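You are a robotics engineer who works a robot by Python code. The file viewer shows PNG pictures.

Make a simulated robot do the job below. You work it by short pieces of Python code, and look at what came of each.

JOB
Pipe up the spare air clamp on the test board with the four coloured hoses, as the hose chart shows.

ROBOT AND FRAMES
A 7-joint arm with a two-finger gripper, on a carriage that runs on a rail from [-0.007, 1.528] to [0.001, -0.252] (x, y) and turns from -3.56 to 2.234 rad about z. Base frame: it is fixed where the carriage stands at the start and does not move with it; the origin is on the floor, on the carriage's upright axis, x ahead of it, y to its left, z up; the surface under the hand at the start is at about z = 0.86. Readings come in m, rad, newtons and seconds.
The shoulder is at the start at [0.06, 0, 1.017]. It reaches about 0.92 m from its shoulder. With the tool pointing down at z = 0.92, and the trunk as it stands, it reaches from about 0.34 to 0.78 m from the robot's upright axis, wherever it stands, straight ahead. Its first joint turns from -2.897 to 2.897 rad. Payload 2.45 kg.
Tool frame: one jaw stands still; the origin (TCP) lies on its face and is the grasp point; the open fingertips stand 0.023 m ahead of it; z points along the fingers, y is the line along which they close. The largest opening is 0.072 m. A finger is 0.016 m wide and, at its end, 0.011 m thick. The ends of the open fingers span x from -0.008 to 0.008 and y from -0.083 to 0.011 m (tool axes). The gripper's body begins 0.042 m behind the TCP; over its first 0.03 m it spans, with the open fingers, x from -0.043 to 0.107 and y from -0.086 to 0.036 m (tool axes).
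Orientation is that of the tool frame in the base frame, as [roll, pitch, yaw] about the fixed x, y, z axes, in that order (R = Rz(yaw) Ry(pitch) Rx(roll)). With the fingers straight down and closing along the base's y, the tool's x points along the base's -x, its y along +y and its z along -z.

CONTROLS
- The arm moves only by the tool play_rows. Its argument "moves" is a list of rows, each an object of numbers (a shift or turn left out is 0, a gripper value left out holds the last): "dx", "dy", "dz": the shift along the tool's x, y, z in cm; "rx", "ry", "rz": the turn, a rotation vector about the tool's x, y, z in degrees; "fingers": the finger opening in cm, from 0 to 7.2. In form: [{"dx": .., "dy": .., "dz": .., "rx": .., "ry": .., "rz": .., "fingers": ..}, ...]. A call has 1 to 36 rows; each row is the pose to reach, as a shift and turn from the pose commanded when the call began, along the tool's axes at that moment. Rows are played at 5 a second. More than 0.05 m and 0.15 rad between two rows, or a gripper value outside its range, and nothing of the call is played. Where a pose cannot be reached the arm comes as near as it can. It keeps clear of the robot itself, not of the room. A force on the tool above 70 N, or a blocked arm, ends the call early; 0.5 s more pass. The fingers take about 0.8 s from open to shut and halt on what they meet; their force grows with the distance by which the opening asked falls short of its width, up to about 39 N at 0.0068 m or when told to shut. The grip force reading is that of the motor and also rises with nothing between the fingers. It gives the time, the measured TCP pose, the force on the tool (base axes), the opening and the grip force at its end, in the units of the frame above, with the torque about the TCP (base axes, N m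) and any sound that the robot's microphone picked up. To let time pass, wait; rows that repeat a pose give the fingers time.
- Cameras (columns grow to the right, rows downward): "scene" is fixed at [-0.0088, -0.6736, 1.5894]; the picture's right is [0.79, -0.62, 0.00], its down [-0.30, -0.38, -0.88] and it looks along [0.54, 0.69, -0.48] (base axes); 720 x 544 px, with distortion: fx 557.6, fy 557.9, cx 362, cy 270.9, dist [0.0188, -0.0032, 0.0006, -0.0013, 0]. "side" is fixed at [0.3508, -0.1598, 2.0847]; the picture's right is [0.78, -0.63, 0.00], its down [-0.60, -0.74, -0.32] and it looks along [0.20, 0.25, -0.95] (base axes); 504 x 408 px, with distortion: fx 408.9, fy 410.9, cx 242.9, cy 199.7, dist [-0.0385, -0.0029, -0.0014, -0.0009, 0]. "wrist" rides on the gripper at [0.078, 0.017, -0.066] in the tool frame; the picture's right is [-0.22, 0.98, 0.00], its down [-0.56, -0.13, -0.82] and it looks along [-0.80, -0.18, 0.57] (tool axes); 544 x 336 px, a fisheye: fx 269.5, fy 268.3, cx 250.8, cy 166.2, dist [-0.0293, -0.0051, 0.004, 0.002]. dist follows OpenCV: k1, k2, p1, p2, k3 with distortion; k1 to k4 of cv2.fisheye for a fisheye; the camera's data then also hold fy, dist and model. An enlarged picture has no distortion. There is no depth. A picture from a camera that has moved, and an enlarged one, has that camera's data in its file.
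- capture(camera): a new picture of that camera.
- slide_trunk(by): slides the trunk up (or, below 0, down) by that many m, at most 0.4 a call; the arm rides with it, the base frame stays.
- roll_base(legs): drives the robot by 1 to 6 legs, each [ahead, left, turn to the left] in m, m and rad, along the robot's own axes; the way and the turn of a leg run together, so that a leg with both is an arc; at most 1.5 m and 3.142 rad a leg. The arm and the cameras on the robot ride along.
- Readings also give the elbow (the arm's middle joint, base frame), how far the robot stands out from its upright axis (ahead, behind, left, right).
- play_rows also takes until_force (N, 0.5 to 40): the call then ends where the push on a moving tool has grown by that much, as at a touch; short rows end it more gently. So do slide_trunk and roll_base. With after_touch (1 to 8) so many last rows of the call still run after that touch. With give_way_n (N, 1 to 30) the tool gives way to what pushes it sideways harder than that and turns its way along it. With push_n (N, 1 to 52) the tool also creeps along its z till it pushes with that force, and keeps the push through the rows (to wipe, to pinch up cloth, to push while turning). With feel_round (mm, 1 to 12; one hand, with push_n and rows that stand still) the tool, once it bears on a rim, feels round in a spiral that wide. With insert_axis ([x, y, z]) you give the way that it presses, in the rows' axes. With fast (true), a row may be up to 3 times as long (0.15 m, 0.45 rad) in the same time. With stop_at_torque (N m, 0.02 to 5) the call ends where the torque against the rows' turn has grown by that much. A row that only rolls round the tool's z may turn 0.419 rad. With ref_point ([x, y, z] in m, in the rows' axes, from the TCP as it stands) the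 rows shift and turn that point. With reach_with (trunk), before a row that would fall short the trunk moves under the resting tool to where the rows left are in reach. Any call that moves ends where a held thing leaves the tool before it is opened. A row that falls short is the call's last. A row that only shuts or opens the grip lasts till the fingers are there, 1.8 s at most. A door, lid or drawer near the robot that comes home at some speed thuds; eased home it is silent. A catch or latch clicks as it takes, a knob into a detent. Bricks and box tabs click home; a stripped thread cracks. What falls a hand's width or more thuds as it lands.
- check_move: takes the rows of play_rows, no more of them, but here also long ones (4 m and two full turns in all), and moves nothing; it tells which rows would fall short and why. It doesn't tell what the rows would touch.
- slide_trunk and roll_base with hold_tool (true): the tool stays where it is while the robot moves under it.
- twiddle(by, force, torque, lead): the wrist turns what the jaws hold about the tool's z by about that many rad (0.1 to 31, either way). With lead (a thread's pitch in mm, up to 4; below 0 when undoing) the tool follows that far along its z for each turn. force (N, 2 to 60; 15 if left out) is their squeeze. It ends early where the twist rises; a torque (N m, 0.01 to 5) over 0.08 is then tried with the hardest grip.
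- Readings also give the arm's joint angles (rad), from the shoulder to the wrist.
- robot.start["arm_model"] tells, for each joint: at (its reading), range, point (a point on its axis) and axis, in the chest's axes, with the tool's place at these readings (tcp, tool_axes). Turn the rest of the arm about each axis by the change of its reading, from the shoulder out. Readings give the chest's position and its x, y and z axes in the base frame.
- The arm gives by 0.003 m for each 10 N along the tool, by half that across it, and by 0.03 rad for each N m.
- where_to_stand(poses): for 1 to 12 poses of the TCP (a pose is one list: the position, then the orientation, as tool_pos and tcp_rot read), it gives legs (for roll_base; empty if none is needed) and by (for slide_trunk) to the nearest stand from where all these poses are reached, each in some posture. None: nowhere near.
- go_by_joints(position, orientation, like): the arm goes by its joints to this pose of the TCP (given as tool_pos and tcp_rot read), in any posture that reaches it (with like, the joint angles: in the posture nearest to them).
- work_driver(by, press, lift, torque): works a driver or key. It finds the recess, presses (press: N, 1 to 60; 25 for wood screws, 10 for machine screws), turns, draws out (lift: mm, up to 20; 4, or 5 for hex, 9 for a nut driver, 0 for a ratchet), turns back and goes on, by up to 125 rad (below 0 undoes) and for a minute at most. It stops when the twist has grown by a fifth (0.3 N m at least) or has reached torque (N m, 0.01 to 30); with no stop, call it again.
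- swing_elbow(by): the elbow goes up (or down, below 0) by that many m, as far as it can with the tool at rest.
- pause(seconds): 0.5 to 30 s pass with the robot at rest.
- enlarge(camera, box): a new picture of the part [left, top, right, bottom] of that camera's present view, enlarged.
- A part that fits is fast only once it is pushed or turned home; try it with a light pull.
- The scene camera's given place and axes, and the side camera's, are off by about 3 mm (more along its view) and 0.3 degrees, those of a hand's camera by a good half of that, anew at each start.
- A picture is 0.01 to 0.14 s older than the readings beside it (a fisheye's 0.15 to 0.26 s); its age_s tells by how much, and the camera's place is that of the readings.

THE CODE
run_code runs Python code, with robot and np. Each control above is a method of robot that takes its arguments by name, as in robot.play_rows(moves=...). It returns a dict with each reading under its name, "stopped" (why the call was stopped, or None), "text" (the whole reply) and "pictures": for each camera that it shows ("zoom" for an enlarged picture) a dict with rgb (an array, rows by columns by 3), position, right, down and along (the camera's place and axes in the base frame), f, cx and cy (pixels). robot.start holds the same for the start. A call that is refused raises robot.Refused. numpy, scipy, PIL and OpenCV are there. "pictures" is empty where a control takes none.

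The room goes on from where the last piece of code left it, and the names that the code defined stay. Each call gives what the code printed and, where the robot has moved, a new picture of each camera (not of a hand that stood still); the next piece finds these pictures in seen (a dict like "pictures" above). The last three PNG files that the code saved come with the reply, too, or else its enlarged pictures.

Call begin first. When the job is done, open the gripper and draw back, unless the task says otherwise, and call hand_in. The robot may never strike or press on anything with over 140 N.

Request:
begin()

```text
The code runs in /workdir/runs/start0.
time: 0.0
tool_pos: [0.5412, -0.0383, 1.1763]
tcp_rot: [3.141, 0.0, 3.139]
force: [0.2, 0.0, 0.0]
wrist_torque: [-0.01, 0.02, -0.02]
gripper_width: 0.0718
grasp_force: 0.1
joint angles: [0.342, 0.318, 0.358, 1.491, -0.593, 1.616, -0.457]
elbow: [0.2157, -0.04, 1.3894]
trunk travel left (down, up): [-0.5, 0.09]
robot x, y, heading: [-0.0009, -0.0037, 0.0]
stands out: [0.6, 0.228, 1.739, 0.462]
chest position: [0.001, 0.0014, 1.0165]
chest axes: [[1.0, 0.0, 0.0], [0.0, 1.0, 0.0], [0.0, 0.0, 1.0]]
at 0 s; pictures: scene, wrist, side
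```

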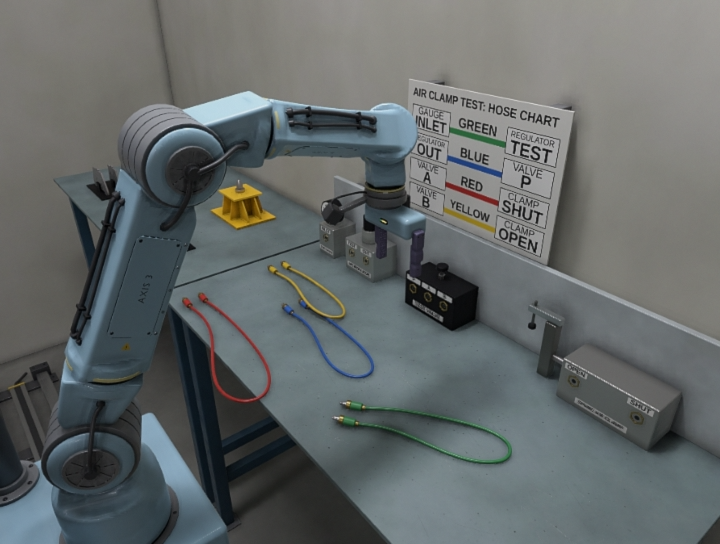

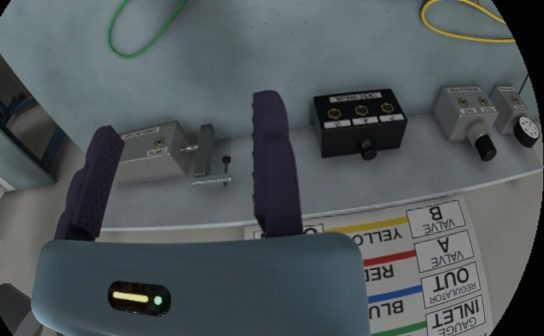

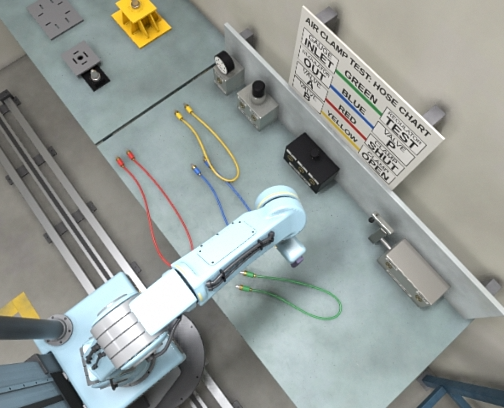

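```python
import json, cv2
from PIL import Image
print({k:v for k,v in robot.start.items() if k not in('pictures','text')})
for k,v in robot.start['pictures'].items(): print(k,{a:b for a,b in v.items() if a!='rgb'})
def zoom(cam,box,name):
    r=robot.enlarge(camera=cam,box=box); p=r['pictures']['zoom']; Image.fromarray(p['rgb']).save(name); return p
z1=zoom('scene',[395,70,585,270],'a.png')
z2=zoom('scene',[305,195,485,335],'b.png')
z3=zoom('scene',[510,290,700,460],'c.png')
print({a:b for a,b in z3.items() if a!='rgb'}, z3['rgb'].shape)
```

```text
{'stopped': None, 'time': 0.0, 'tool_pos': [0.5412, -0.0383, 1.1763], 'tcp_rot': [3.141, 0.0, 3.139], 'force': [0.2, 0.0, 0.0], 'wrist_torque': [-0.01, 0.02, -0.02], 'gripper_width': 0.0718, 'grasp_force': 0.1, 'joint angles': [0.342, 0.318, 0.358, 1.491, -0.593, 1.616, -0.457], 'elbow': [0.2157, -0.04, 1.3894], 'trunk travel left (down, up)': [-0.5, 0.09], 'robot x, y, heading': [-0.0009, -0.0037, 0.0], 'stands out': [0.6, 0.228, 1.739, 0.462], 'chest position': [0.001, 0.0014, 1.0165], 'chest axes': [[1.0, 0.0, 0.0], [0.0, 1.0, 0.0], [0.0, 0.0, 1.0]], 'arm_model': {'at': [0.34243, 0.31748, 0.35832, 1.49069, -0.59394, 1.61635, -0.45728], 'range': [[-2.86234, 2.86234], [-1.46608, 2.05949], [-2.56563, 2.56563], [0.03491, 2.56563], [-2.86234, 2.86234], [-2.86234, 2.86234], [-3.00197, 3.00197]], 'point': [[0.06, 0.0, -0.1684], [0.06, 0.0, 0.0], [0.0958, -0.0128, 0.1157], [0.216, -0.0413, 0.3744], [0.3255, -0.043, 0.3892], [0.5407, -0.0379, 0.3417], [0.5407, -0.0379, 0.2717]], 'axis': [[0.0, 0.0, -1.0], [0.3358, 0.9419, 0.0], [0.2941, -0.1048, 0.95], [0.0006, 0.994, 0.1095], [0.9762, 0.0232, -0.2154], [0.3837, 0.7768, -0.4994], [0.0006, 0.0007, -1.0]], 'slides': [False, False, False, False, False, False, False], 'tcp': [0.5408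, -0.0378, 0.1601], 'tool_axes': [[-1.0, 0.0015, -0.0006], [0.0015, 1.0, 0.0007], [0.0006, 0.0007, -1.0]]}}
scene {'position': array([-0.0088, -0.6736,  1.5894]), 'right': array([ 0.7858, -0.6185,  0.    ]), 'down': array([-0.2952, -0.375 , -0.8787]), 'along': array([ 0.5435,  0.6905, -0.4773]), 'f': 557.6, 'cx': 362.0, 'cy': 270.9, 'fy': 557.9, 'dist': array([ 0.0188, -0.0032,  0.0006, -0.0013,  0.    ]), 'model': 'radial', 'age_s': 0.111}
wrist {'position': array([ 0.4628, -0.0199,  1.2432]), 'right': array([2.180e-01, 9.759e-01, 9.000e-04]), 'down': array([ 0.5596, -0.1258,  0.8192]), 'along': array([ 0.7996, -0.1781, -0.5735]), 'f': 269.5, 'cx': 250.8, 'cy': 166.2, 'fy': 268.3, 'dist': array([-0.0293, -0.0051,  0.004 ,  0.002 ]), 'model': 'fisheye', 'age_s': 0.226}
side {'position': array([ 0.3508, -0.1598,  2.0847]), 'right': array([ 0.7784, -0.6278,  0.    ]), 'down': array([-0.5957, -0.7386, -0.3155]), 'along': array([ 0.1981,  0.2456, -0.9489]), 'f': 408.9, 'cx': 242.9, 'cy': 199.7, 'fy': 410.9, 'dist': array([-0.0385, -0.0029, -0.0014, -0.0009,  0.    ]), 'model': 'radial', 'age_s': 0.101}
{'position': array([-0.0088, -0.6736,  1.5894]), 'right': array([ 0.7858, -0.6185,  0.    ]), 'down': array([-0.2952, -0.375 , -0.8787]), 'along': array([ 0.5435,  0.6905, -0.4773]), 'f': 1798.3, 'cx': -421.1, 'cy': -61.1, 'age_s': 0.111} (546, 720, 3)
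at 0 s; pictures: a.png, b.png, c.png
```

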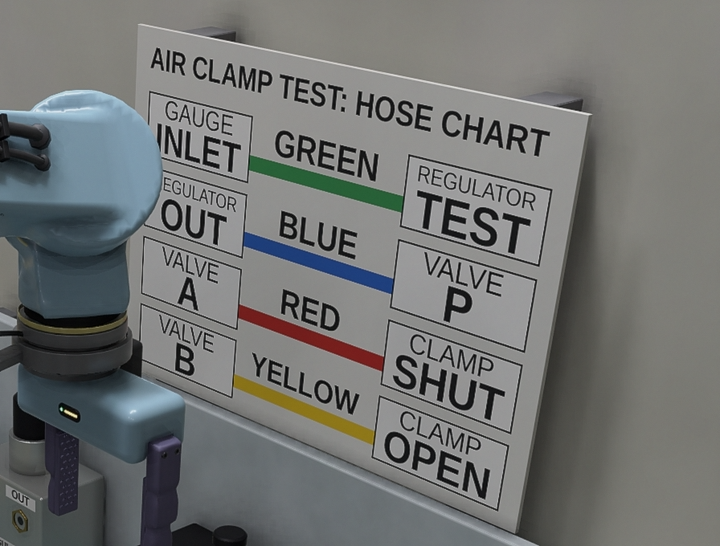

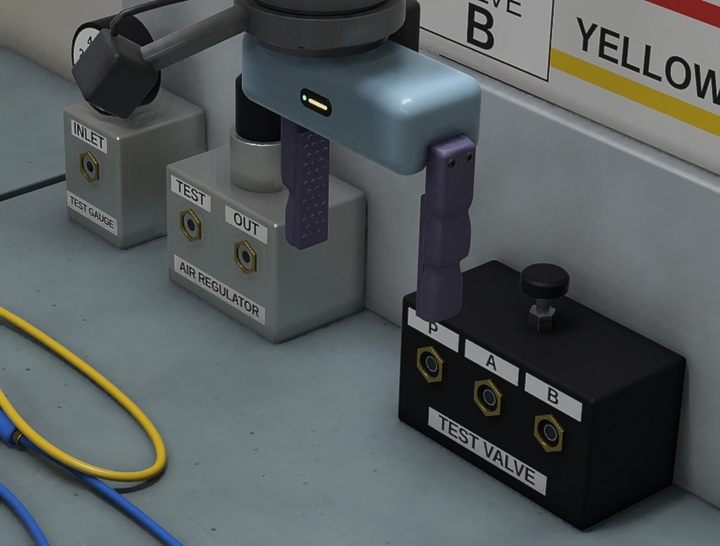

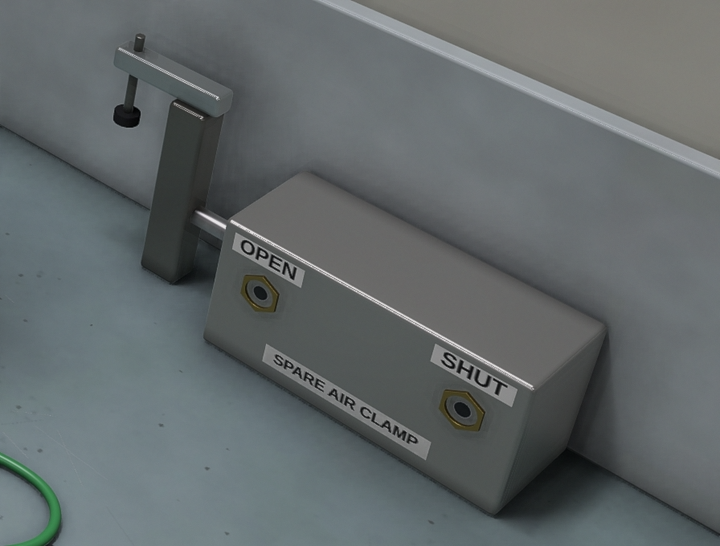

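```python
z4=zoom('scene',[320,385,400,445],'a.png')
z5=zoom('scene',[170,250,330,335],'b.png')
z6=zoom('side',[100,90,270,230],'c.png')
```

```text
at 0 s; pictures: a.png, b.png, c.png
```

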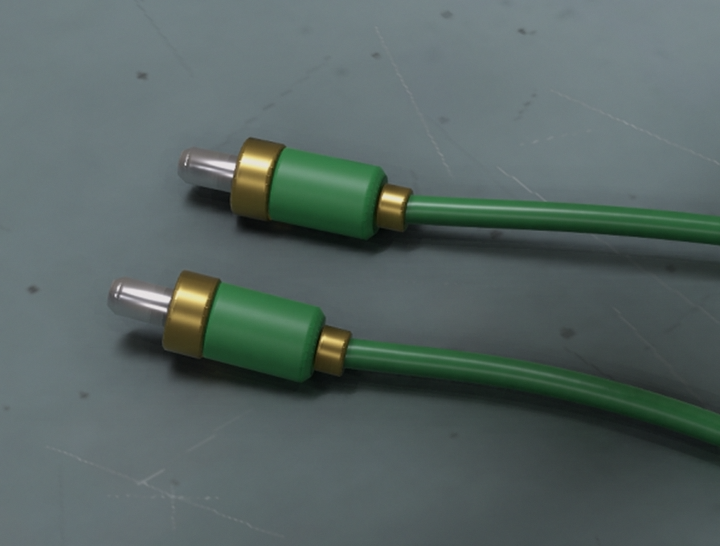

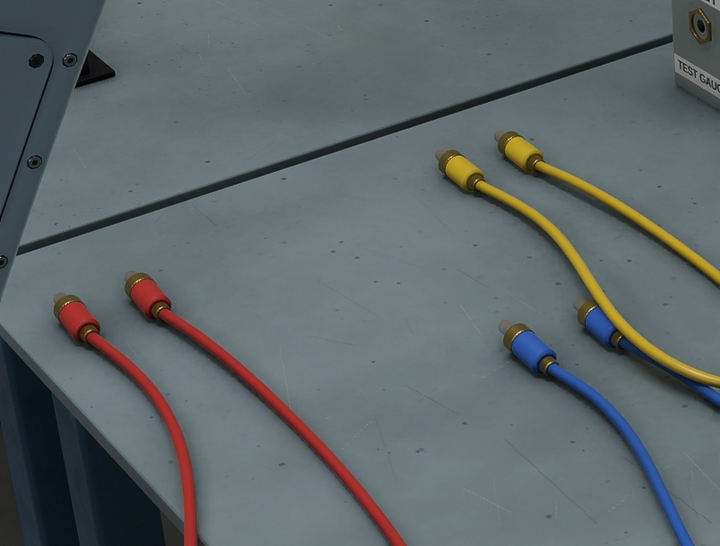

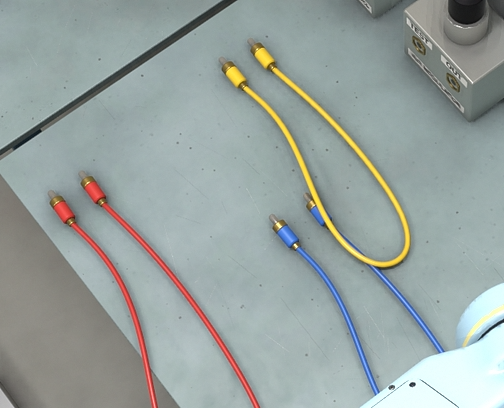

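```python
from scipy.spatial.transform import Rotation as Rot
np.set_printoptions(precision=4,suppress=True,linewidth=150)
def ray(p,u,v):
    fy=p.get('fy',p['f'])
    m=p.get('model',None)
    if m is None or 'dist' not in p:
        x=(u-p['cx'])/p['f']; y=(v-p['cy'])/fy; d=np.array([x,y,1.])
    elif m=='fisheye':
        xd=(u-p['cx'])/p['f']; yd=(v-p['cy'])/fy; rd=np.hypot(xd,yd); k=p['dist']; th=rd
        for i in range(20):
            th=rd/(1+k[0]*th**2+k[1]*th**4+k[2]*th**6+k[3]*th**8)
        d=np.array([xd/max(rd,1e-9)*np.sin(th),yd/max(rd,1e-9)*np.sin(th),np.cos(th)])
    else:
        K=np.array([[p['f'],0,p['cx']],[0,fy,p['cy']],[0,0,1.]])
        q=cv2.undistortPoints(np.array([[[u,v]]],float),K,np.array(p['dist'],float))[0,0]; d=np.array([q[0],q[1],1.])
    w=d[0]*np.array(p['right'])+d[1]*np.array(p['down'])+d[2]*np.array(p['along'])
    return np.array(p['position'],float), w/np.linalg.norm(w)
def proj(p,X):
    X=np.array(X,float)-p['position']; d=np.array([X@p['right'],X@p['down'],X@p['along']]); fy=p.get('fy',p['f']); m=p.get('model',None)
    if m is None or 'dist' not in p: return np.array([p['f']*d[0]/d[2]+p['cx'],fy*d[1]/d[2]+p['cy']])
    if m=='fisheye':
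        r=np.hypot(d[0],d[1]); th=np.arctan2(r,d[2]); k=p['dist']; rd=th*(1+k[0]*th**2+k[1]*th**4+k[2]*th**6+k[3]*th**8)
        return np.array([p['f']*rd*d[0]/r+p['cx'],fy*rd*d[1]/r+p['cy']])
    K=np.array([[p['f'],0,p['cx']],[0,fy,p['cy']],[0,0,1.]])
    return cv2.projectPoints(d[None],np.zeros(3),np.zeros(3),K,np.array(p['dist'],float))[0][0,0]
def onplane(p,u,v,val,ax=2):
    o,d=ray(p,u,v); return o+d*(val-o[ax])/d[ax]
def tri(*obs):
    A=np.zeros((3,3));b=np.zeros(3);rs=[]
    for p,u,v in obs:
        o,d=ray(p,u,v); M=np.eye(3)-np.outer(d,d); A+=M; b+=M@o; rs.append((o,M))
    X=np.linalg.solve(A,b); return X,[round(float(np.linalg.norm(M@(X-o))),4) for o,M in rs]
z7=zoom('side',[205,45,290,135],'a.png')
z8=zoom('side',[270,125,355,200],'b.png')
z9=zoom('side',[360,205,460,315],'c.png')
print('red1',tri((z5,77,318),(z6,63,211)))
print('red2',tri((z5,148,297),(z6,93,191)))
print('yel1',tri((z5,461,172),(z6,235,75)))
print('yel2',tri((z5,521,153),(z6,264,57)))
print('blu1',tri((z5,530,349),(z6,286,235)))
```

```text
red1 (array([0.3747, 0.5024, 0.8711]), [0.0001, 0.0001])
red2 (array([0.4147, 0.5023, 0.8694]), [0.0005, 0.0005])
yel1 (array([0.6238, 0.5216, 0.8693]), [0.0, 0.0])
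yel2 (array([0.6639, 0.519 , 0.8702]), [0.0002, 0.0002])
blu1 (array([0.5502, 0.3239, 0.8714]), [0.0005, 0.0005])
at 0 s; pictures: a.png, b.png, c.png
```

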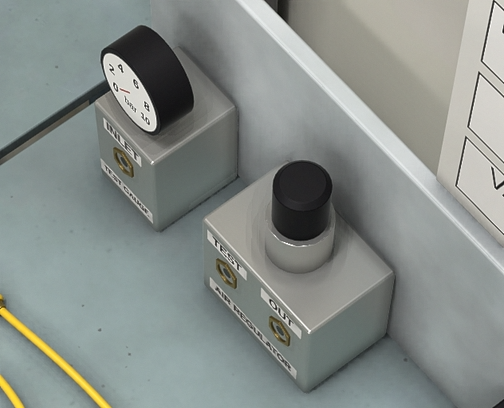

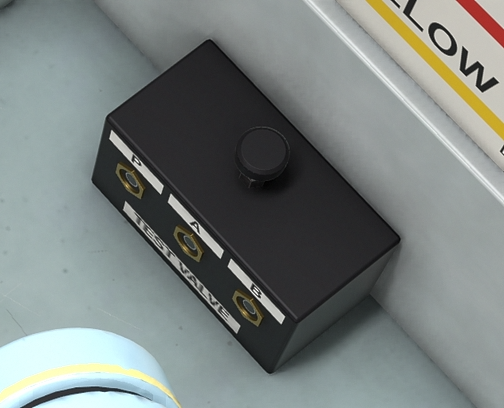

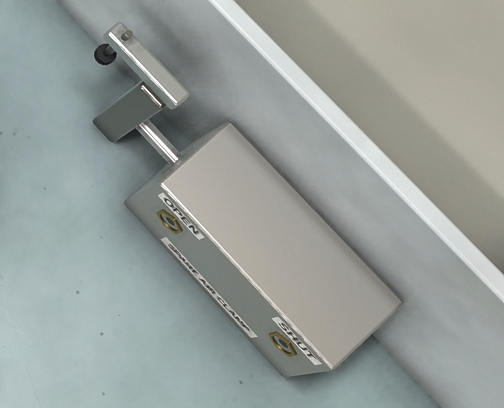

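```python
P0={}
for n,a,b in [('INLET',(z2,90,166),(z7,124,161)),('TEST',(z2,191,225),(z7,227,272)),('OUT',(z2,246,257),(z7,280,331)),
 ('P',(z2,430,364),(z8,131,181)),('A',(z2,488,397),(z8,189,243)),('B',(z2,549,432),(z8,248,306)),
 ('OPEN',(z3,260,293),(z9,170,222)),('SHUT',(z3,462,409),(z9,283,344)),
 ('valve top front right',(z2,591,402),(z8,298,320)),('valve bot front right',(z2,583,529),(z8,271,373)),('valve top back r',(z2,686,357),(z8,401,240)),
 ('valve top front left',(z2,403,297),(z8,107,115)),('valve bot front left',(z2,398,418),(z8,92,181)),
 ('clamp tfr',(z3,533,388),(z9,331,369)),('clamp bfr',(z3,495,516),(z9,289,378)),('clamp tfl',(z3,230,221),(z9,162,184)),('clamp bfl',(z3,204,340),(z9,124,202)),('clamp tbr',(z3,607,326),(z9,403,301)),
 ('reg tfr',(z2,277,228),(z7,309,331)),('reg bfr',(z2,276,343),(z7,305,392)),('reg tfl',(z2,167,167),(z7,203,219)),
 ('gauge tfr',(z2,120,141),(z7,155,172)),('gauge bfr',(z2,122,248),(z7,160,231)),
 ('clamp pad',(z3,126,116),(z9,104,55)),('clamp screw top',(z3,140,37),(z9,127,35)),('valve knob',(z2,545,274),(z8,264,151))]:
    X,e=tri(a,b); P0[n]=X; print(n,X,e)
for n,uv in [('g1 tip',(181,164)),('g1 body',(326,193)),('g1 tail',(409,209)),('g2 tip',(111,293)),('g2 body',(260,332)),('g2 tail',(348,353))]:
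    print(n,onplane(z4,*uv,0.870))
```

```text
INLET [0.7958 0.5155 0.919 ] [0.0009, 0.0009]
TEST [0.7967 0.3958 0.918 ] [0.0009, 0.0009]
OUT [0.796  0.3344 0.9185] [0.0011, 0.0011]
P [0.7955 0.1537 0.9189] [0.001, 0.001]
A [0.7962 0.1042 0.9186] [0.0013, 0.0013]
B [0.7971 0.0548 0.9181] [0.0015, 0.0015]
OPEN [ 0.7978 -0.2773  0.9176] [0.0023, 0.0023]
SHUT [ 0.7986 -0.3975  0.9173] [0.0027, 0.0027]
valve top front right [0.7994 0.0261 0.9513] [0.0006, 0.0006]
valve bot front right [0.8    0.0252 0.865 ] [0.0016, 0.0016]
valve top back r [0.8746 0.0241 0.9544] [0.0017, 0.0017]
valve top front left [0.7992 0.1839 0.9513] [0.001, 0.001]
valve bot front left [0.798  0.1827 0.8652] [0.0012, 0.0012]
clamp tfr [ 0.8002 -0.4256  0.9512] [0.0031, 0.0031]
clamp bfr [ 0.803  -0.4285  0.8623] [0.0013, 0.0013]
clamp tfl [ 0.8009 -0.2493  0.9508] [0.0019, 0.0019]
clamp bfl [ 0.8022 -0.2477  0.86  ] [0.0025, 0.0025]
clamp tbr [ 0.8791 -0.4259  0.9501] [0.0032, 0.0032]
reg tfr [0.8004 0.3086 0.949 ] [0.0016, 0.0016]
reg bfr [0.7994 0.3067 0.8636] [0.0015, 0.0015]
reg tfl [0.7976 0.4238 0.9514] [0.0009, 0.0009]
gauge tfr [0.794  0.474  0.9542] [0.0008, 0.0008]
gauge bfr [0.799  0.4811 0.8651] [0.0001, 0.0001]
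clamp pad [ 0.8371 -0.1486  0.9547] [0.0023, 0.0023]
clamp screw top [ 0.8364 -0.149   1.0131] [0.0024, 0.0024]
valve knob [0.8364 0.1031 0.9887] [0.0012, 0.0012]
g1 tip [ 0.4567 -0.0157  0.87  ]
g1 body [ 0.4751 -0.0414  0.87  ]
g1 tail [ 0.4857 -0.0558  0.87  ]
g2 tip [ 0.423  -0.0377  0.87  ]
g2 body [ 0.44   -0.0652  0.87  ]
g2 tail [ 0.4503 -0.0808  0.87  ]
at 0 s; pictures: none, as the robot has not moved
```

```python
S0=robot.start['pictures']
def top(p,name,x0=0.28,x1=0.92,y0=-0.55,y1=0.65,z=0.866,s=1000):
    # top view: image right = -y, image up = +x
    ys=np.arange(y1,y0,-1/s); xs=np.arange(x1,x0,-1/s)
    Y,X=np.meshgrid(ys,xs); W=np.stack([X,Y,np.full_like(X,z)],-1).reshape(-1,3)
    uv=projN(p,W).reshape(X.shape+(2,)).astype(np.float32)
    im=cv2.remap(np.ascontiguousarray(p['rgb']),uv[...,0],uv[...,1],cv2.INTER_CUBIC)
    g=0.1 if s<2500 else 0.02
    for x in np.arange(np.ceil(x0/g)*g,x1,g):
        v=int(round((x1-x)*s)); cv2.line(im,(0,v),(12,v),(255,255,255),1); cv2.putText(im,'%.2f'%x,(14,v+4),0,0.4,(255,255,255),1)
    for y in np.arange(np.ceil(y0/g)*g,y1,g):
        u=int(round((y1-y)*s)); cv2.line(im,(u,im.shape[0]-12),(u,im.shape[0]),(255,255,255),1); cv2.putText(im,'%.2f'%y,(u-16,im.shape[0]-16),0,0.4,(255,255,255),1)
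    if name: Image.fromarray(im).save(name)
    return im
def projN(p,W):
    D=(W-np.array(p['position']))@np.array([p['right'],p['down'],p['along']]).T
    fy=p.get('fy',p['f']); m=p.get('model',None)
    if m=='fisheye':
        r=np.hypot(D[:,0],D[:,1])+1e-12; th=np.arctan2(r,D[:,2]); k=p['dist']; rd=th*(1+k[0]*th**2+k[1]*th**4+k[2]*th**6+k[3]*th**8)
        x=rd*D[:,0]/r; y=rd*D[:,1]/r
    else:
        x=D[:,0]/D[:,2]; y=D[:,1]/D[:,2]
        if 'dist' in p:
            k1,k2,p1,p2,k3=p['dist']; r2=x*x+y*y; c=1+k1*r2+k2*r2**2+k3*r2**3
            x,y=x*c+2*p1*x*y+p2*(r2+2*x*x), y*c+p1*(r2+2*y*y)+2*p2*x*y
    return np.stack([p['f']*x+p['cx'],fy*y+p['cy']],-1)
top(S0['scene'],'a.png'); top(S0['side'],'b.png')
def RR(yaw,tilt=15):
    ps=np.radians(yaw); th=np.radians(tilt); d=np.array([np.cos(ps),np.sin(ps),0]); ez=np.array([0,0,1.])
    z=np.sin(th)*d-np.cos(th)*ez; x=-(np.cos(th)*d+np.sin(th)*ez); return np.stack([x,np.cross(z,x),z],1)
def eul(R): return [float(a) for a in Rot.from_matrix(R).as_euler('xyz')]
last=robot.start
def pose(r=None):
    r=r or last; return np.array(r['tool_pos'],float),Rot.from_euler('xyz',r['tcp_rot']).as_matrix()
def brief(r):
    p,R=pose(r); d=-R[:,0]
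    print('t',r['time'],'pos',p,'yaw %.1f tilt %.1f'%(np.degrees(np.arctan2(-R[0,1],R[1,1])),np.degrees(np.arcsin(-R[2,0]))),'F',r['force'],'T',r['wrist_torque'],'w',r['gripper_width'],'g',r['grasp_force'],'stop',r['stopped'],{k:r[k] for k in r if 'sound' in k or 'heard' in k})
def mkrows(way,step=0.025,rstep=0.1,fingers=None):
    p0,R0=pose(); rows=[]; pa,Ra=p0,R0
    for pb,Rb in way:
        pb=np.array(pb,float); Rb=Ra if Rb is None else Rb
        rv=Rot.from_matrix(Ra.T@Rb).as_rotvec(); n=max(1,int(np.ceil(max(np.linalg.norm(pb-pa)/step,np.linalg.norm(rv)/rstep))))
        for i in range(1,n+1):
            p=pa+(pb-pa)*i/n; R=Ra@Rot.from_rotvec(rv*i/n).as_matrix()
            d=R0.T@(p-p0)*100; w=np.degrees(Rot.from_matrix(R0.T@R).as_rotvec())
            row=dict(dx=float(d[0]),dy=float(d[1]),dz=float(d[2]),rx=float(w[0]),ry=float(w[1]),rz=float(w[2]))
            if fingers is not None: row['fingers']=fingers
            rows.append(row)
        pa,Ra=pb,Rb
    return rows
def do(fn,quiet=False,**kw):
    global last
    r=fn(**kw); last=r
    if not quiet: brief(r)
    return r
def go(pos,R=None,step=0.025,rstep=0.1,fingers=None,hold=0,quiet=False,**kw):
    while True:
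        rows=mkrows([(pos,R)],step,rstep,fingers); more=len(rows)+hold>36
        rows=rows[:30] if more else rows+[rows[-1]]*hold
        r=do(robot.play_rows,quiet=quiet,moves=rows,**kw)
        if not more or r['stopped']: return r
def chk(pos,R=None):
    print(robot.check_move(moves=mkrows([(pos,R)],0.1,0.3))['text'])
for y in (0.5155,0.334,0.1,-0.277,-0.3975):
    print(y,robot.where_to_stand(poses=[[0.79,y,0.935]+eul(RR(0))])['text'])
chk([0.74,0.11,0.97],RR(0))
```

```text
0.5155 legs: [[-0.002, 0.45, 0.0]]
by: 0.0
0.334 legs: [[-0.0013, 0.3043, 0.0]]
by: 0.0
0.1 legs: []
by: 0.0
-0.277 legs: [[0.001, -0.2207, 0.0]]
by: 0.0
-0.3975 legs: None
by: None
every row is in reach
at 0 s; pictures: scene, wrist, side, a.png, b.png
```

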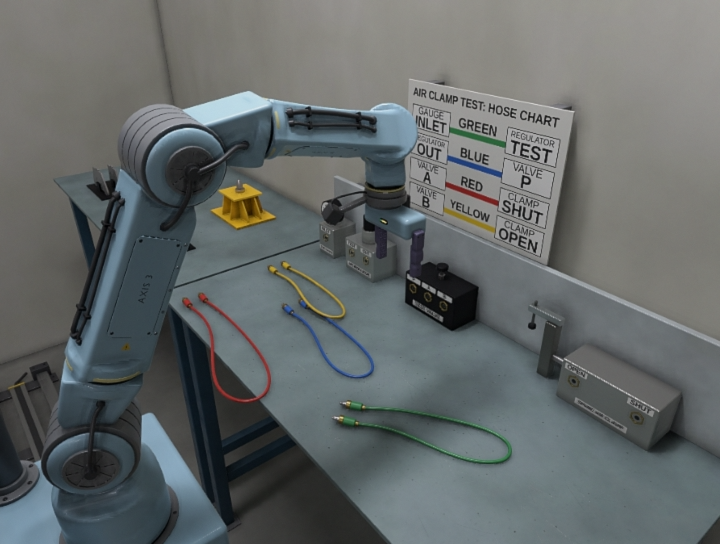

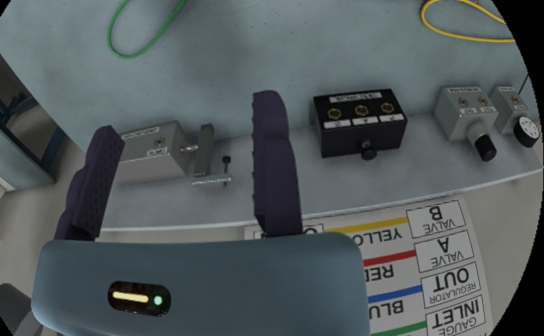

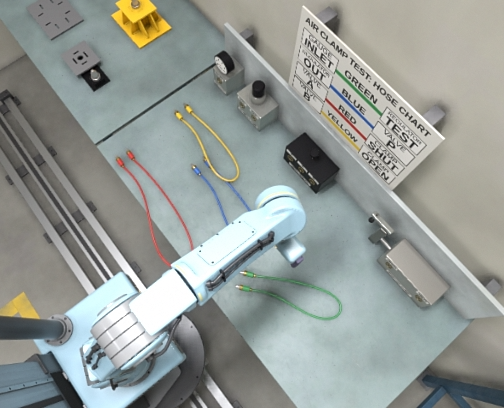

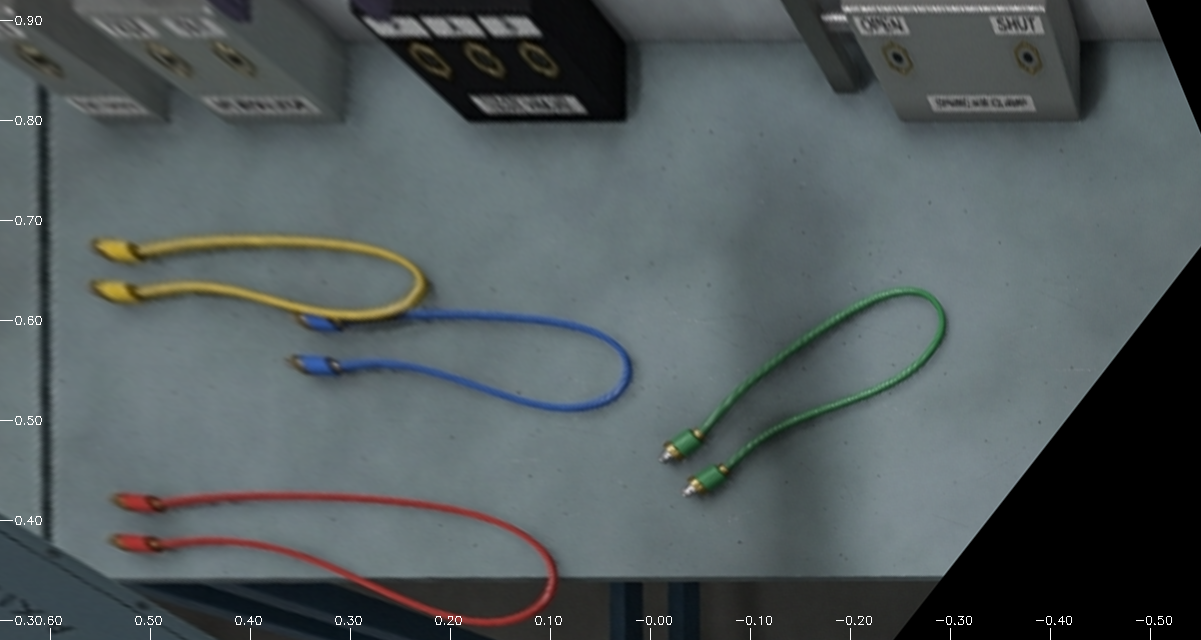

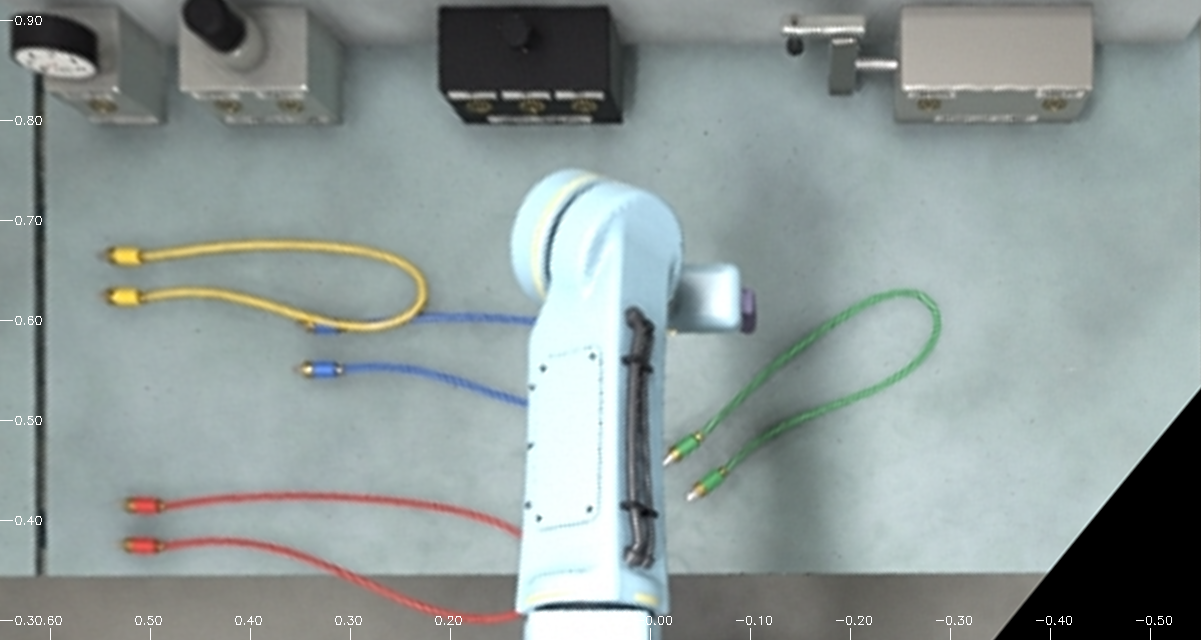

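```python
for t in (0,10,15,20,25,30):
    for x in (0.77,0.78,0.79):
        print(t,x,robot.where_to_stand(poses=[[x,-0.3975,0.935]+eul(RR(0,t))])['text'].replace('\n',' '))
for t in (15,20,25):
    print(t); chk([0.79,-0.146,0.935],RR(0,t)); chk([0.80,-0.146,0.935],RR(0,t))
for (x,y,yaw) in [(0.664,0.52,90),(0.415,0.50,90),(0.375,0.5,90),(0.475,-0.04,125)]:
    print(x,y,robot.where_to_stand(poses=[[x,y,0.886]+eul(RR(yaw,20))])['text'].replace('\n',' '))
```

```text
0 0.77 legs: None by: None
0 0.78 legs: None by: None
0 0.79 legs: None by: None
10 0.77 legs: None by: None
10 0.78 legs: None by: None
10 0.79 legs: None by: None
15 0.77 legs: [[0.0011, -0.2492, 0.0]] by: 0.0
15 0.78 legs: [[0.0011, -0.2492, 0.0]] by: 0.0
15 0.79 legs: None by: None
20 0.77 legs: [[0.0011, -0.2492, 0.0]] by: 0.0
20 0.78 legs: [[0.0011, -0.2492, 0.0]] by: 0.0
20 0.79 legs: [[0.0011, -0.2492, 0.0]] by: 0.0
25 0.77 legs: [[0.0011, -0.2492, 0.0]] by: 0.0
25 0.78 legs: [[0.0011, -0.2492, 0.0]] by: 0.0
25 0.79 legs: [[0.0011, -0.2492, 0.0]] by: 0.0
30 0.77 legs: [[0.0011, -0.2492, 0.0]] by: 0.0
30 0.78 legs: [[0.0011, -0.2492, 0.0]] by: 0.0
30 0.79 legs: [[0.0011, -0.2492, 0.0]] by: 0.0
15
every row is in reach
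every row is in reach
20
every row is in reach
every row is in reach
25
every row is in reach
every row is in reach
0.664 0.52 legs: [[-0.0017, 0.3793, 0.0]] by: 0.0
0.415 0.5 legs: [] by: 0.0
0.375 0.5 legs: [] by: 0.0
0.475 -0.04 legs: [] by: 0.0
at 0 s; pictures: scene, wrist, side
```

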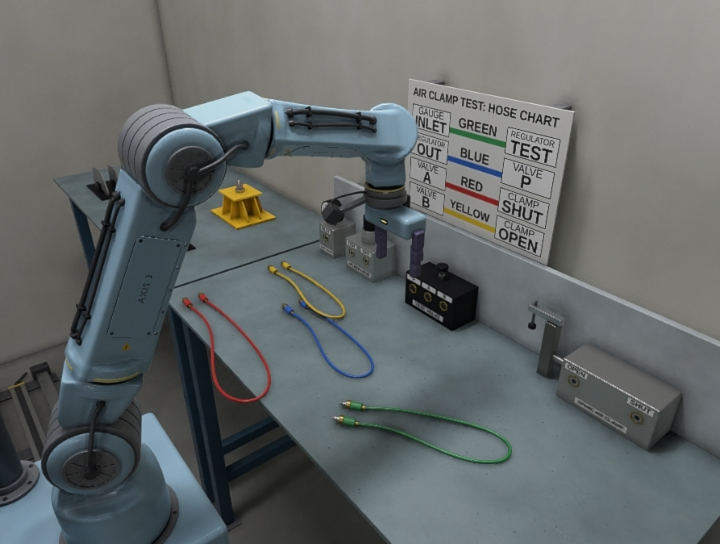

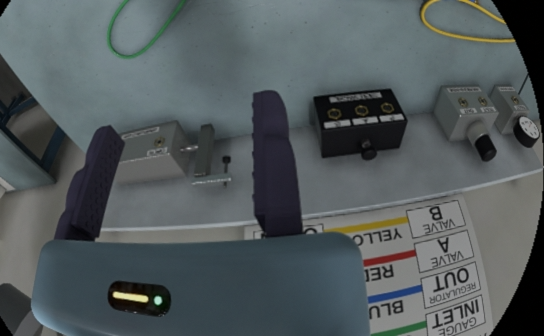

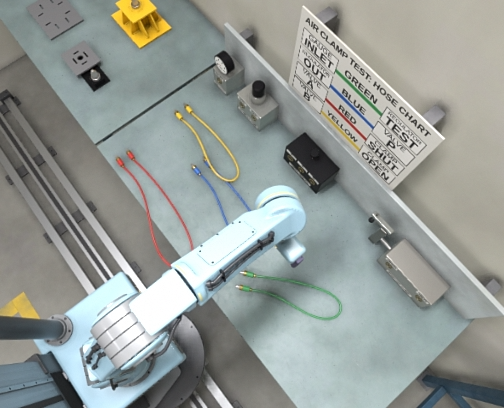

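```python
def RR(yaw,tilt=20):
    ps=np.radians(yaw); th=np.radians(tilt); d=np.array([np.cos(ps),np.sin(ps),0]); ez=np.array([0,0,1.])
    z=np.sin(th)*d-np.cos(th)*ez; x=-(np.cos(th)*d+np.sin(th)*ez); return np.stack([x,np.cross(z,x),z],1)
go([0.68,0.12,1.05],RR(0))
r=go([0.74,0.13,0.95],RR(0),hold=2)
print(r['text']); print(r['pictures'].keys())
w1=robot.capture(camera='wrist'); print(w1.keys(), w1['text'])
zw=zoom('wrist',[100,40,340,220],'a.png'); print({a:b for a,b in zw.items() if a!='rgb'},zw['rgb'].shape)
```

```text
t 2.5 pos [0.6805 0.1207 1.0492] yaw 0.2 tilt 20.1 F [0.0, -1.6, -0.4] T [0.0, -0.01, -0.01] w 0.0718 g 0.1 stop None {}
t 4.3 pos [0.7388 0.1307 0.9503] yaw -0.3 tilt 20.0 F [0.1, -0.8, 0.1] T [-0.01, 0.02, 0.0] w 0.0718 g 0.1 stop None {}
time: 4.3
tool_pos: [0.7388, 0.1307, 0.9503]
tcp_rot: [3.137, 0.349, 3.134]
force: [0.1, -0.8, 0.1]
mean force: [0.08, 0.03, -0.14]
wrist_torque: [-0.01, 0.02, 0.0]
gripper_width: 0.0718
grasp_force: 0.1
joint angles: [-0.073, 0.873, 0.258, 1.246, -0.627, 0.85, 0.251]
elbow: [0.3948, 0.0347, 1.2503]
joints allow a turn about the tool's z of: [4.014, -3.491]
trunk travel left (down, up): [-0.5, 0.09]
robot x, y, heading: [-0.0009, -0.0037, 0.0]
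stands out: [0.763, 0.228, 1.739, 0.462]
chest position: [0.0009, 0.0014, 1.0165]
chest axes: [[1.0, 0.0, 0.0001], [0.0, 1.0, 0.0], [-0.0001, 0.0, 1.0]]
dict_keys([])
dict_keys(['stopped', 'text', 'taken', 'pictures']) taken
{'position': array([0.6441, 0.1491, 0.9851]), 'right': array([0.208 , 0.9752, 0.0766]), 'down': array([ 0.2464, -0.128 ,  0.9607]), 'along': array([ 0.9466, -0.1809, -0.2668]), 'f': 502.9, 'cx': 353.9, 'cy': 362.4, 'age_s': 0.205} (544, 544, 3)
at 4 s; pictures: scene, wrist, side, a.png
```

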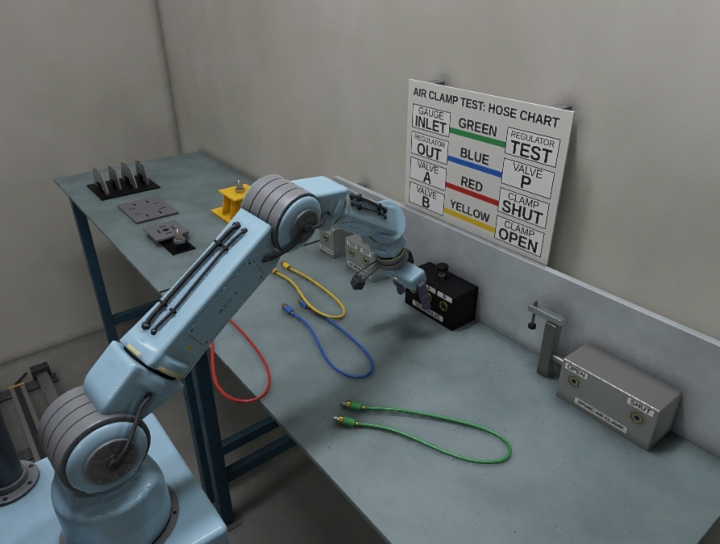

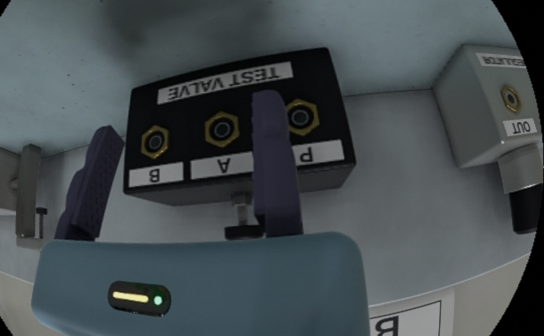

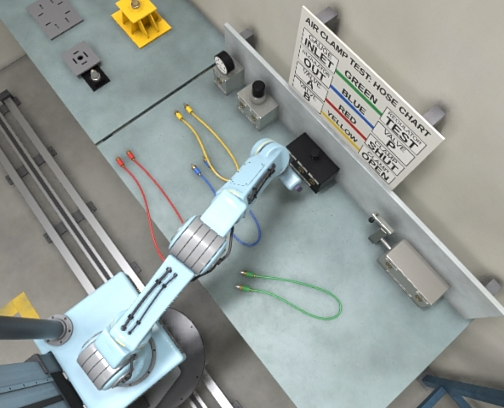

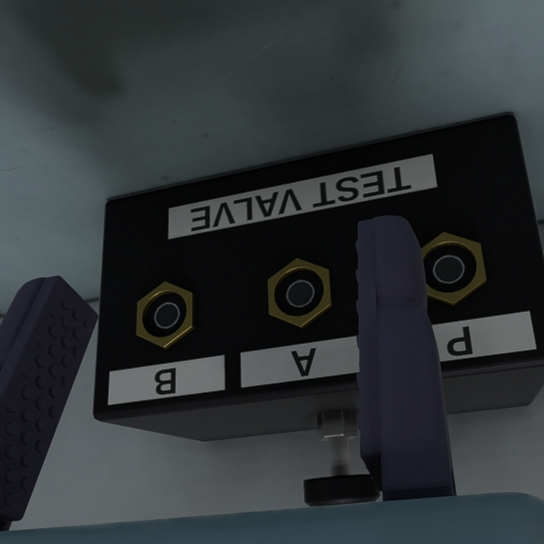

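```python
def cap(cam): return robot.capture(camera=cam)['pictures'][cam]
def look(cam,X,half,name=None,ref=None):
    p=ref or (cap(cam) if cam=='wrist' else S0[cam]); u,v=proj(p,X); H,W=p['rgb'].shape[:2]
    box=[int(max(0,u-half)),int(max(0,v-half)),int(min(W,u+half)),int(min(H,v+half))]
    z=robot.enlarge(camera=cam,box=box)['pictures']['zoom']
    if name: Image.fromarray(z['rgb']).save(name)
    return z
def face(p,c,x=None,half=0.025,s=10000):
    # front view of plane x=const : image right=-y, up=+z
    x=c[0] if x is None else x
    n=int(2*half*s); a=(np.arange(n)-(n-1)/2)/s
    Y,Z=np.meshgrid(c[1]-a,c[2]-a); W=np.stack([np.full_like(Y,x),Y,Z],-1).reshape(-1,3)
    uv=projN(p,W).reshape(Y.shape+(2,)).astype(np.float32)
    return cv2.remap(np.ascontiguousarray(p['rgb']),uv[...,0],uv[...,1],cv2.INTER_CUBIC)
def gam(im,g=0.6): return (255*(im/255.)**g).astype(np.uint8)
def save(im,name): Image.fromarray(im).save(name)
za=look('wrist',P0['A'],35); save(gam(za['rgb']),'a.png'); print({a:b for a,b in za.items() if a!='rgb'})
zs=look('scene',P0['OPEN'],20); save(gam(zs['rgb'],0.8),'b.png')
save(gam(np.hstack([face(za,P0['A']),face(zs,P0['OPEN'])])),'c.png')
```

```text
{'position': array([0.6441, 0.1491, 0.9851]), 'right': array([0.208 , 0.9752, 0.0766]), 'down': array([ 0.2464, -0.128 ,  0.9607]), 'along': array([ 0.9466, -0.1809, -0.2668]), 'f': 1996.1, 'cx': 487.8, 'cy': 530.0, 'age_s': 0.205}
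at 4 s; pictures: a.png, b.png, c.png
```

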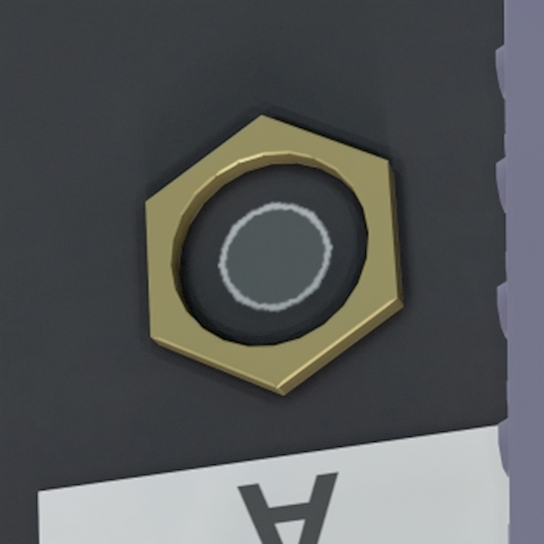

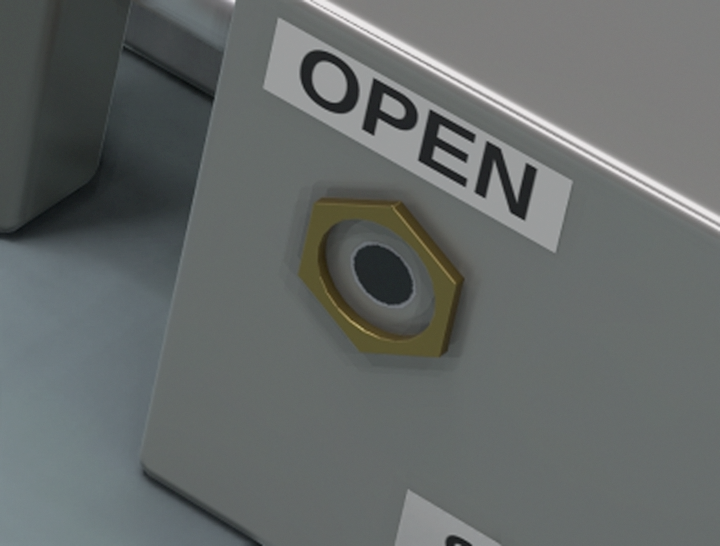

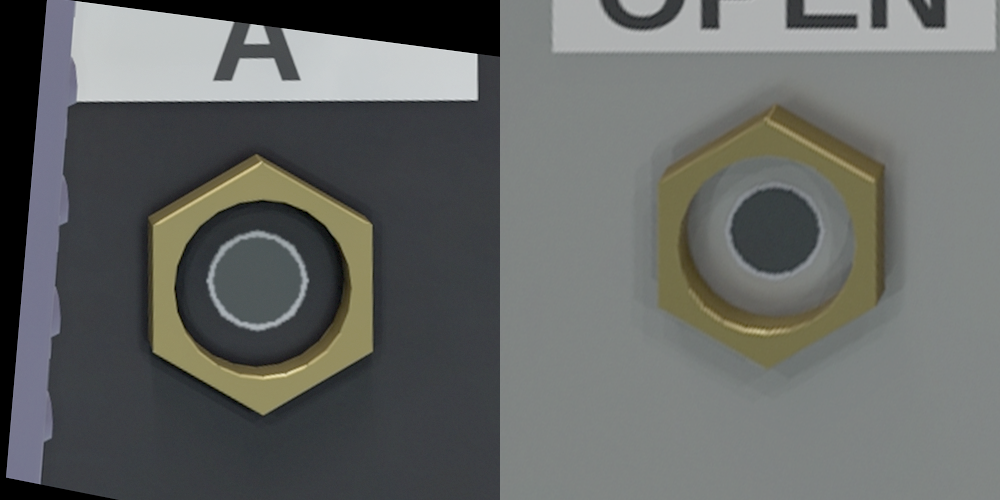

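```python
def ringfind(p,c,half=0.02,s=10000,show=False):
    im=face(p,c,half=half,s=s); g=cv2.GaussianBlur(im.astype(np.float32).mean(2),(0,0),1.0); g=np.log(g+8)
    R=70; yy,xx=np.mgrid[-R:R+1,-R:R+1]; rr=np.hypot(xx,yy)
    ring=np.exp(-((rr-47.5)/2.5)**2); inn=np.exp(-((rr-39)/3.)**2); out=np.exp(-((rr-56)/3.)**2)
    K=ring/ring.sum()-0.6*inn/inn.sum()-0.4*out/out.sum()
    sc=cv2.filter2D(g,-1,K.astype(np.float32)); m=60; sc[:m]=sc[-m:]=-9; sc[:,:m]=sc[:,-m:]=-9
    bad=cv2.dilate((im.sum(2)==0).astype(np.uint8),np.ones((121,121),np.uint8)); sc[bad>0]=-9
    v,u=np.unravel_index(sc.argmax(),sc.shape); n=im.shape[0]
    X=np.array([c[0],c[1]-(u-(n-1)/2)/s,c[2]-(v-(n-1)/2)/s])
    vis=gam(im).copy(); cv2.circle(vis,(int(u),int(v)),48,(255,0,0),1); cv2.putText(vis,'%.2f'%sc.max(),(5,30),0,1,(255,0,0),2)
    return X,float(sc.max()),vis
PG={k:np.array([0.799,P0[k][1],0.915]) for k in ['INLET','TEST','OUT','P','A','B','OPEN','SHUT']}
OBS=[]; 
def obs_ports(names,half=38):
    r=do(robot.pause,quiet=True,seconds=0.5); w=cap('wrist'); out=[]
    for n in names:
        u,v=proj(w,PG[n])
        if not(30<u<500 and 25<v<235): continue
        z=look('wrist',PG[n],half,ref=w); X,s,vis=ringfind(z,PG[n]); uv=proj(z,X)
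        OBS.append(dict(n=n,p={a:b for a,b in z.items() if a!='rgb'},uv=uv,s=s,pose=pose(r),X=X))
        cv2.putText(vis,'%d %s'%(len(OBS)-1,n),(5,390),0,1,(0,255,0),2); out.append(cv2.resize(vis,(200,200),interpolation=cv2.INTER_AREA)); print(len(OBS)-1,n,X,round(s,2))
    return out
def sheet(v,name,w=6):
    v=list(v); 
    while len(v)%w: v.append(np.zeros_like(v[0]))
    save(np.vstack([np.hstack(v[i:i+w]) for i in range(0,len(v),w)]),name)
V=obs_ports(['P','A','B'])
for pos,yaw,t in [([0.74,0.09,0.95],0,20),([0.73,0.09,0.96],35,20),([0.72,0.07,0.97],55,10),([0.73,0.13,1.0],0,0),([0.72,0.15,0.97],-30,10),([0.70,0.11,0.93],0,20)]:
    go(pos,RR(yaw,t),hold=2); V+=obs_ports(['P','A','B'])
sheet(V,'a.png')
```

```text
0 P [0.799  0.1538 0.9143] 0.9
1 A [0.799  0.1029 0.9146] 0.97
2 B [0.799  0.0575 0.9287] 0.18
t 5.8 pos [0.74  0.091 0.951] yaw 0.1 tilt 20.0 F [0.1, -0.8, -0.4] T [0.02, -0.03, -0.03] w 0.0718 g 0.1 stop None {}
3 P [0.799  0.154  0.9143] 0.51
4 A [0.799  0.103  0.9149] 0.34
5 B [0.799  0.0523 0.9151] 0.95
t 8.2 pos [0.7312 0.0884 0.9599] yaw 35.2 tilt 19.7 F [-0.7, 0.2, -0.7] T [-0.04, 0.0, -0.03] w 0.0718 g 0.0 stop None {}
6 P [0.799  0.1555 0.9148] 0.73
7 A [0.799  0.1042 0.915 ] 1.06
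8 B [0.799  0.053  0.9152] 1.01
t 9.9 pos [0.7192 0.0704 0.9694] yaw 55.0 tilt 10.4 F [0.1, -0.8, 0.1] T [-0.02, 0.05, 0.03] w 0.0718 g 0.1 stop None {}
9 P [0.799  0.1457 0.9277] 0.19
10 A [0.799  0.1049 0.9134] 1.1
11 B [0.799  0.0534 0.9138] 1.05
t 13.1 pos [0.7312 0.1284 1.0002] yaw 0.1 tilt -0.1 F [0.0, -0.5, 0.7] T [-0.01, -0.02, 0.0] w 0.0718 g 0.0 stop None {}
12 P [0.799  0.1528 0.9138] 1.03
13 A [0.799  0.1022 0.9142] 0.98
14 B [0.799  0.0519 0.9146] 0.81
t 15.3 pos [0.7206 0.1513 0.9705] yaw -30.2 tilt 9.7 F [-0.3, 0.1, 1.3] T [0.01, 0.0, 0.0] w 0.0718 g 0.1 stop None {}
15 P [0.799  0.1472 0.9285] 0.22
16 A [0.799  0.1147 0.9112] 0.06
17 B [0.799  0.0505 0.9146] 1.01
t 17.5 pos [0.699  0.1109 0.9295] yaw 0.0 tilt 20.1 F [-0.4, -0.1, -1.0] T [-0.03, -0.01, 0.02] w 0.0718 g 0.2 stop None {}
18 P [0.799  0.1551 0.916 ] 0.89
19 A [0.799  0.0909 0.9061] 0.16
20 B [0.799  0.0541 0.9163] 0.97
at 18 s; pictures: scene, wrist, side, a.png
```

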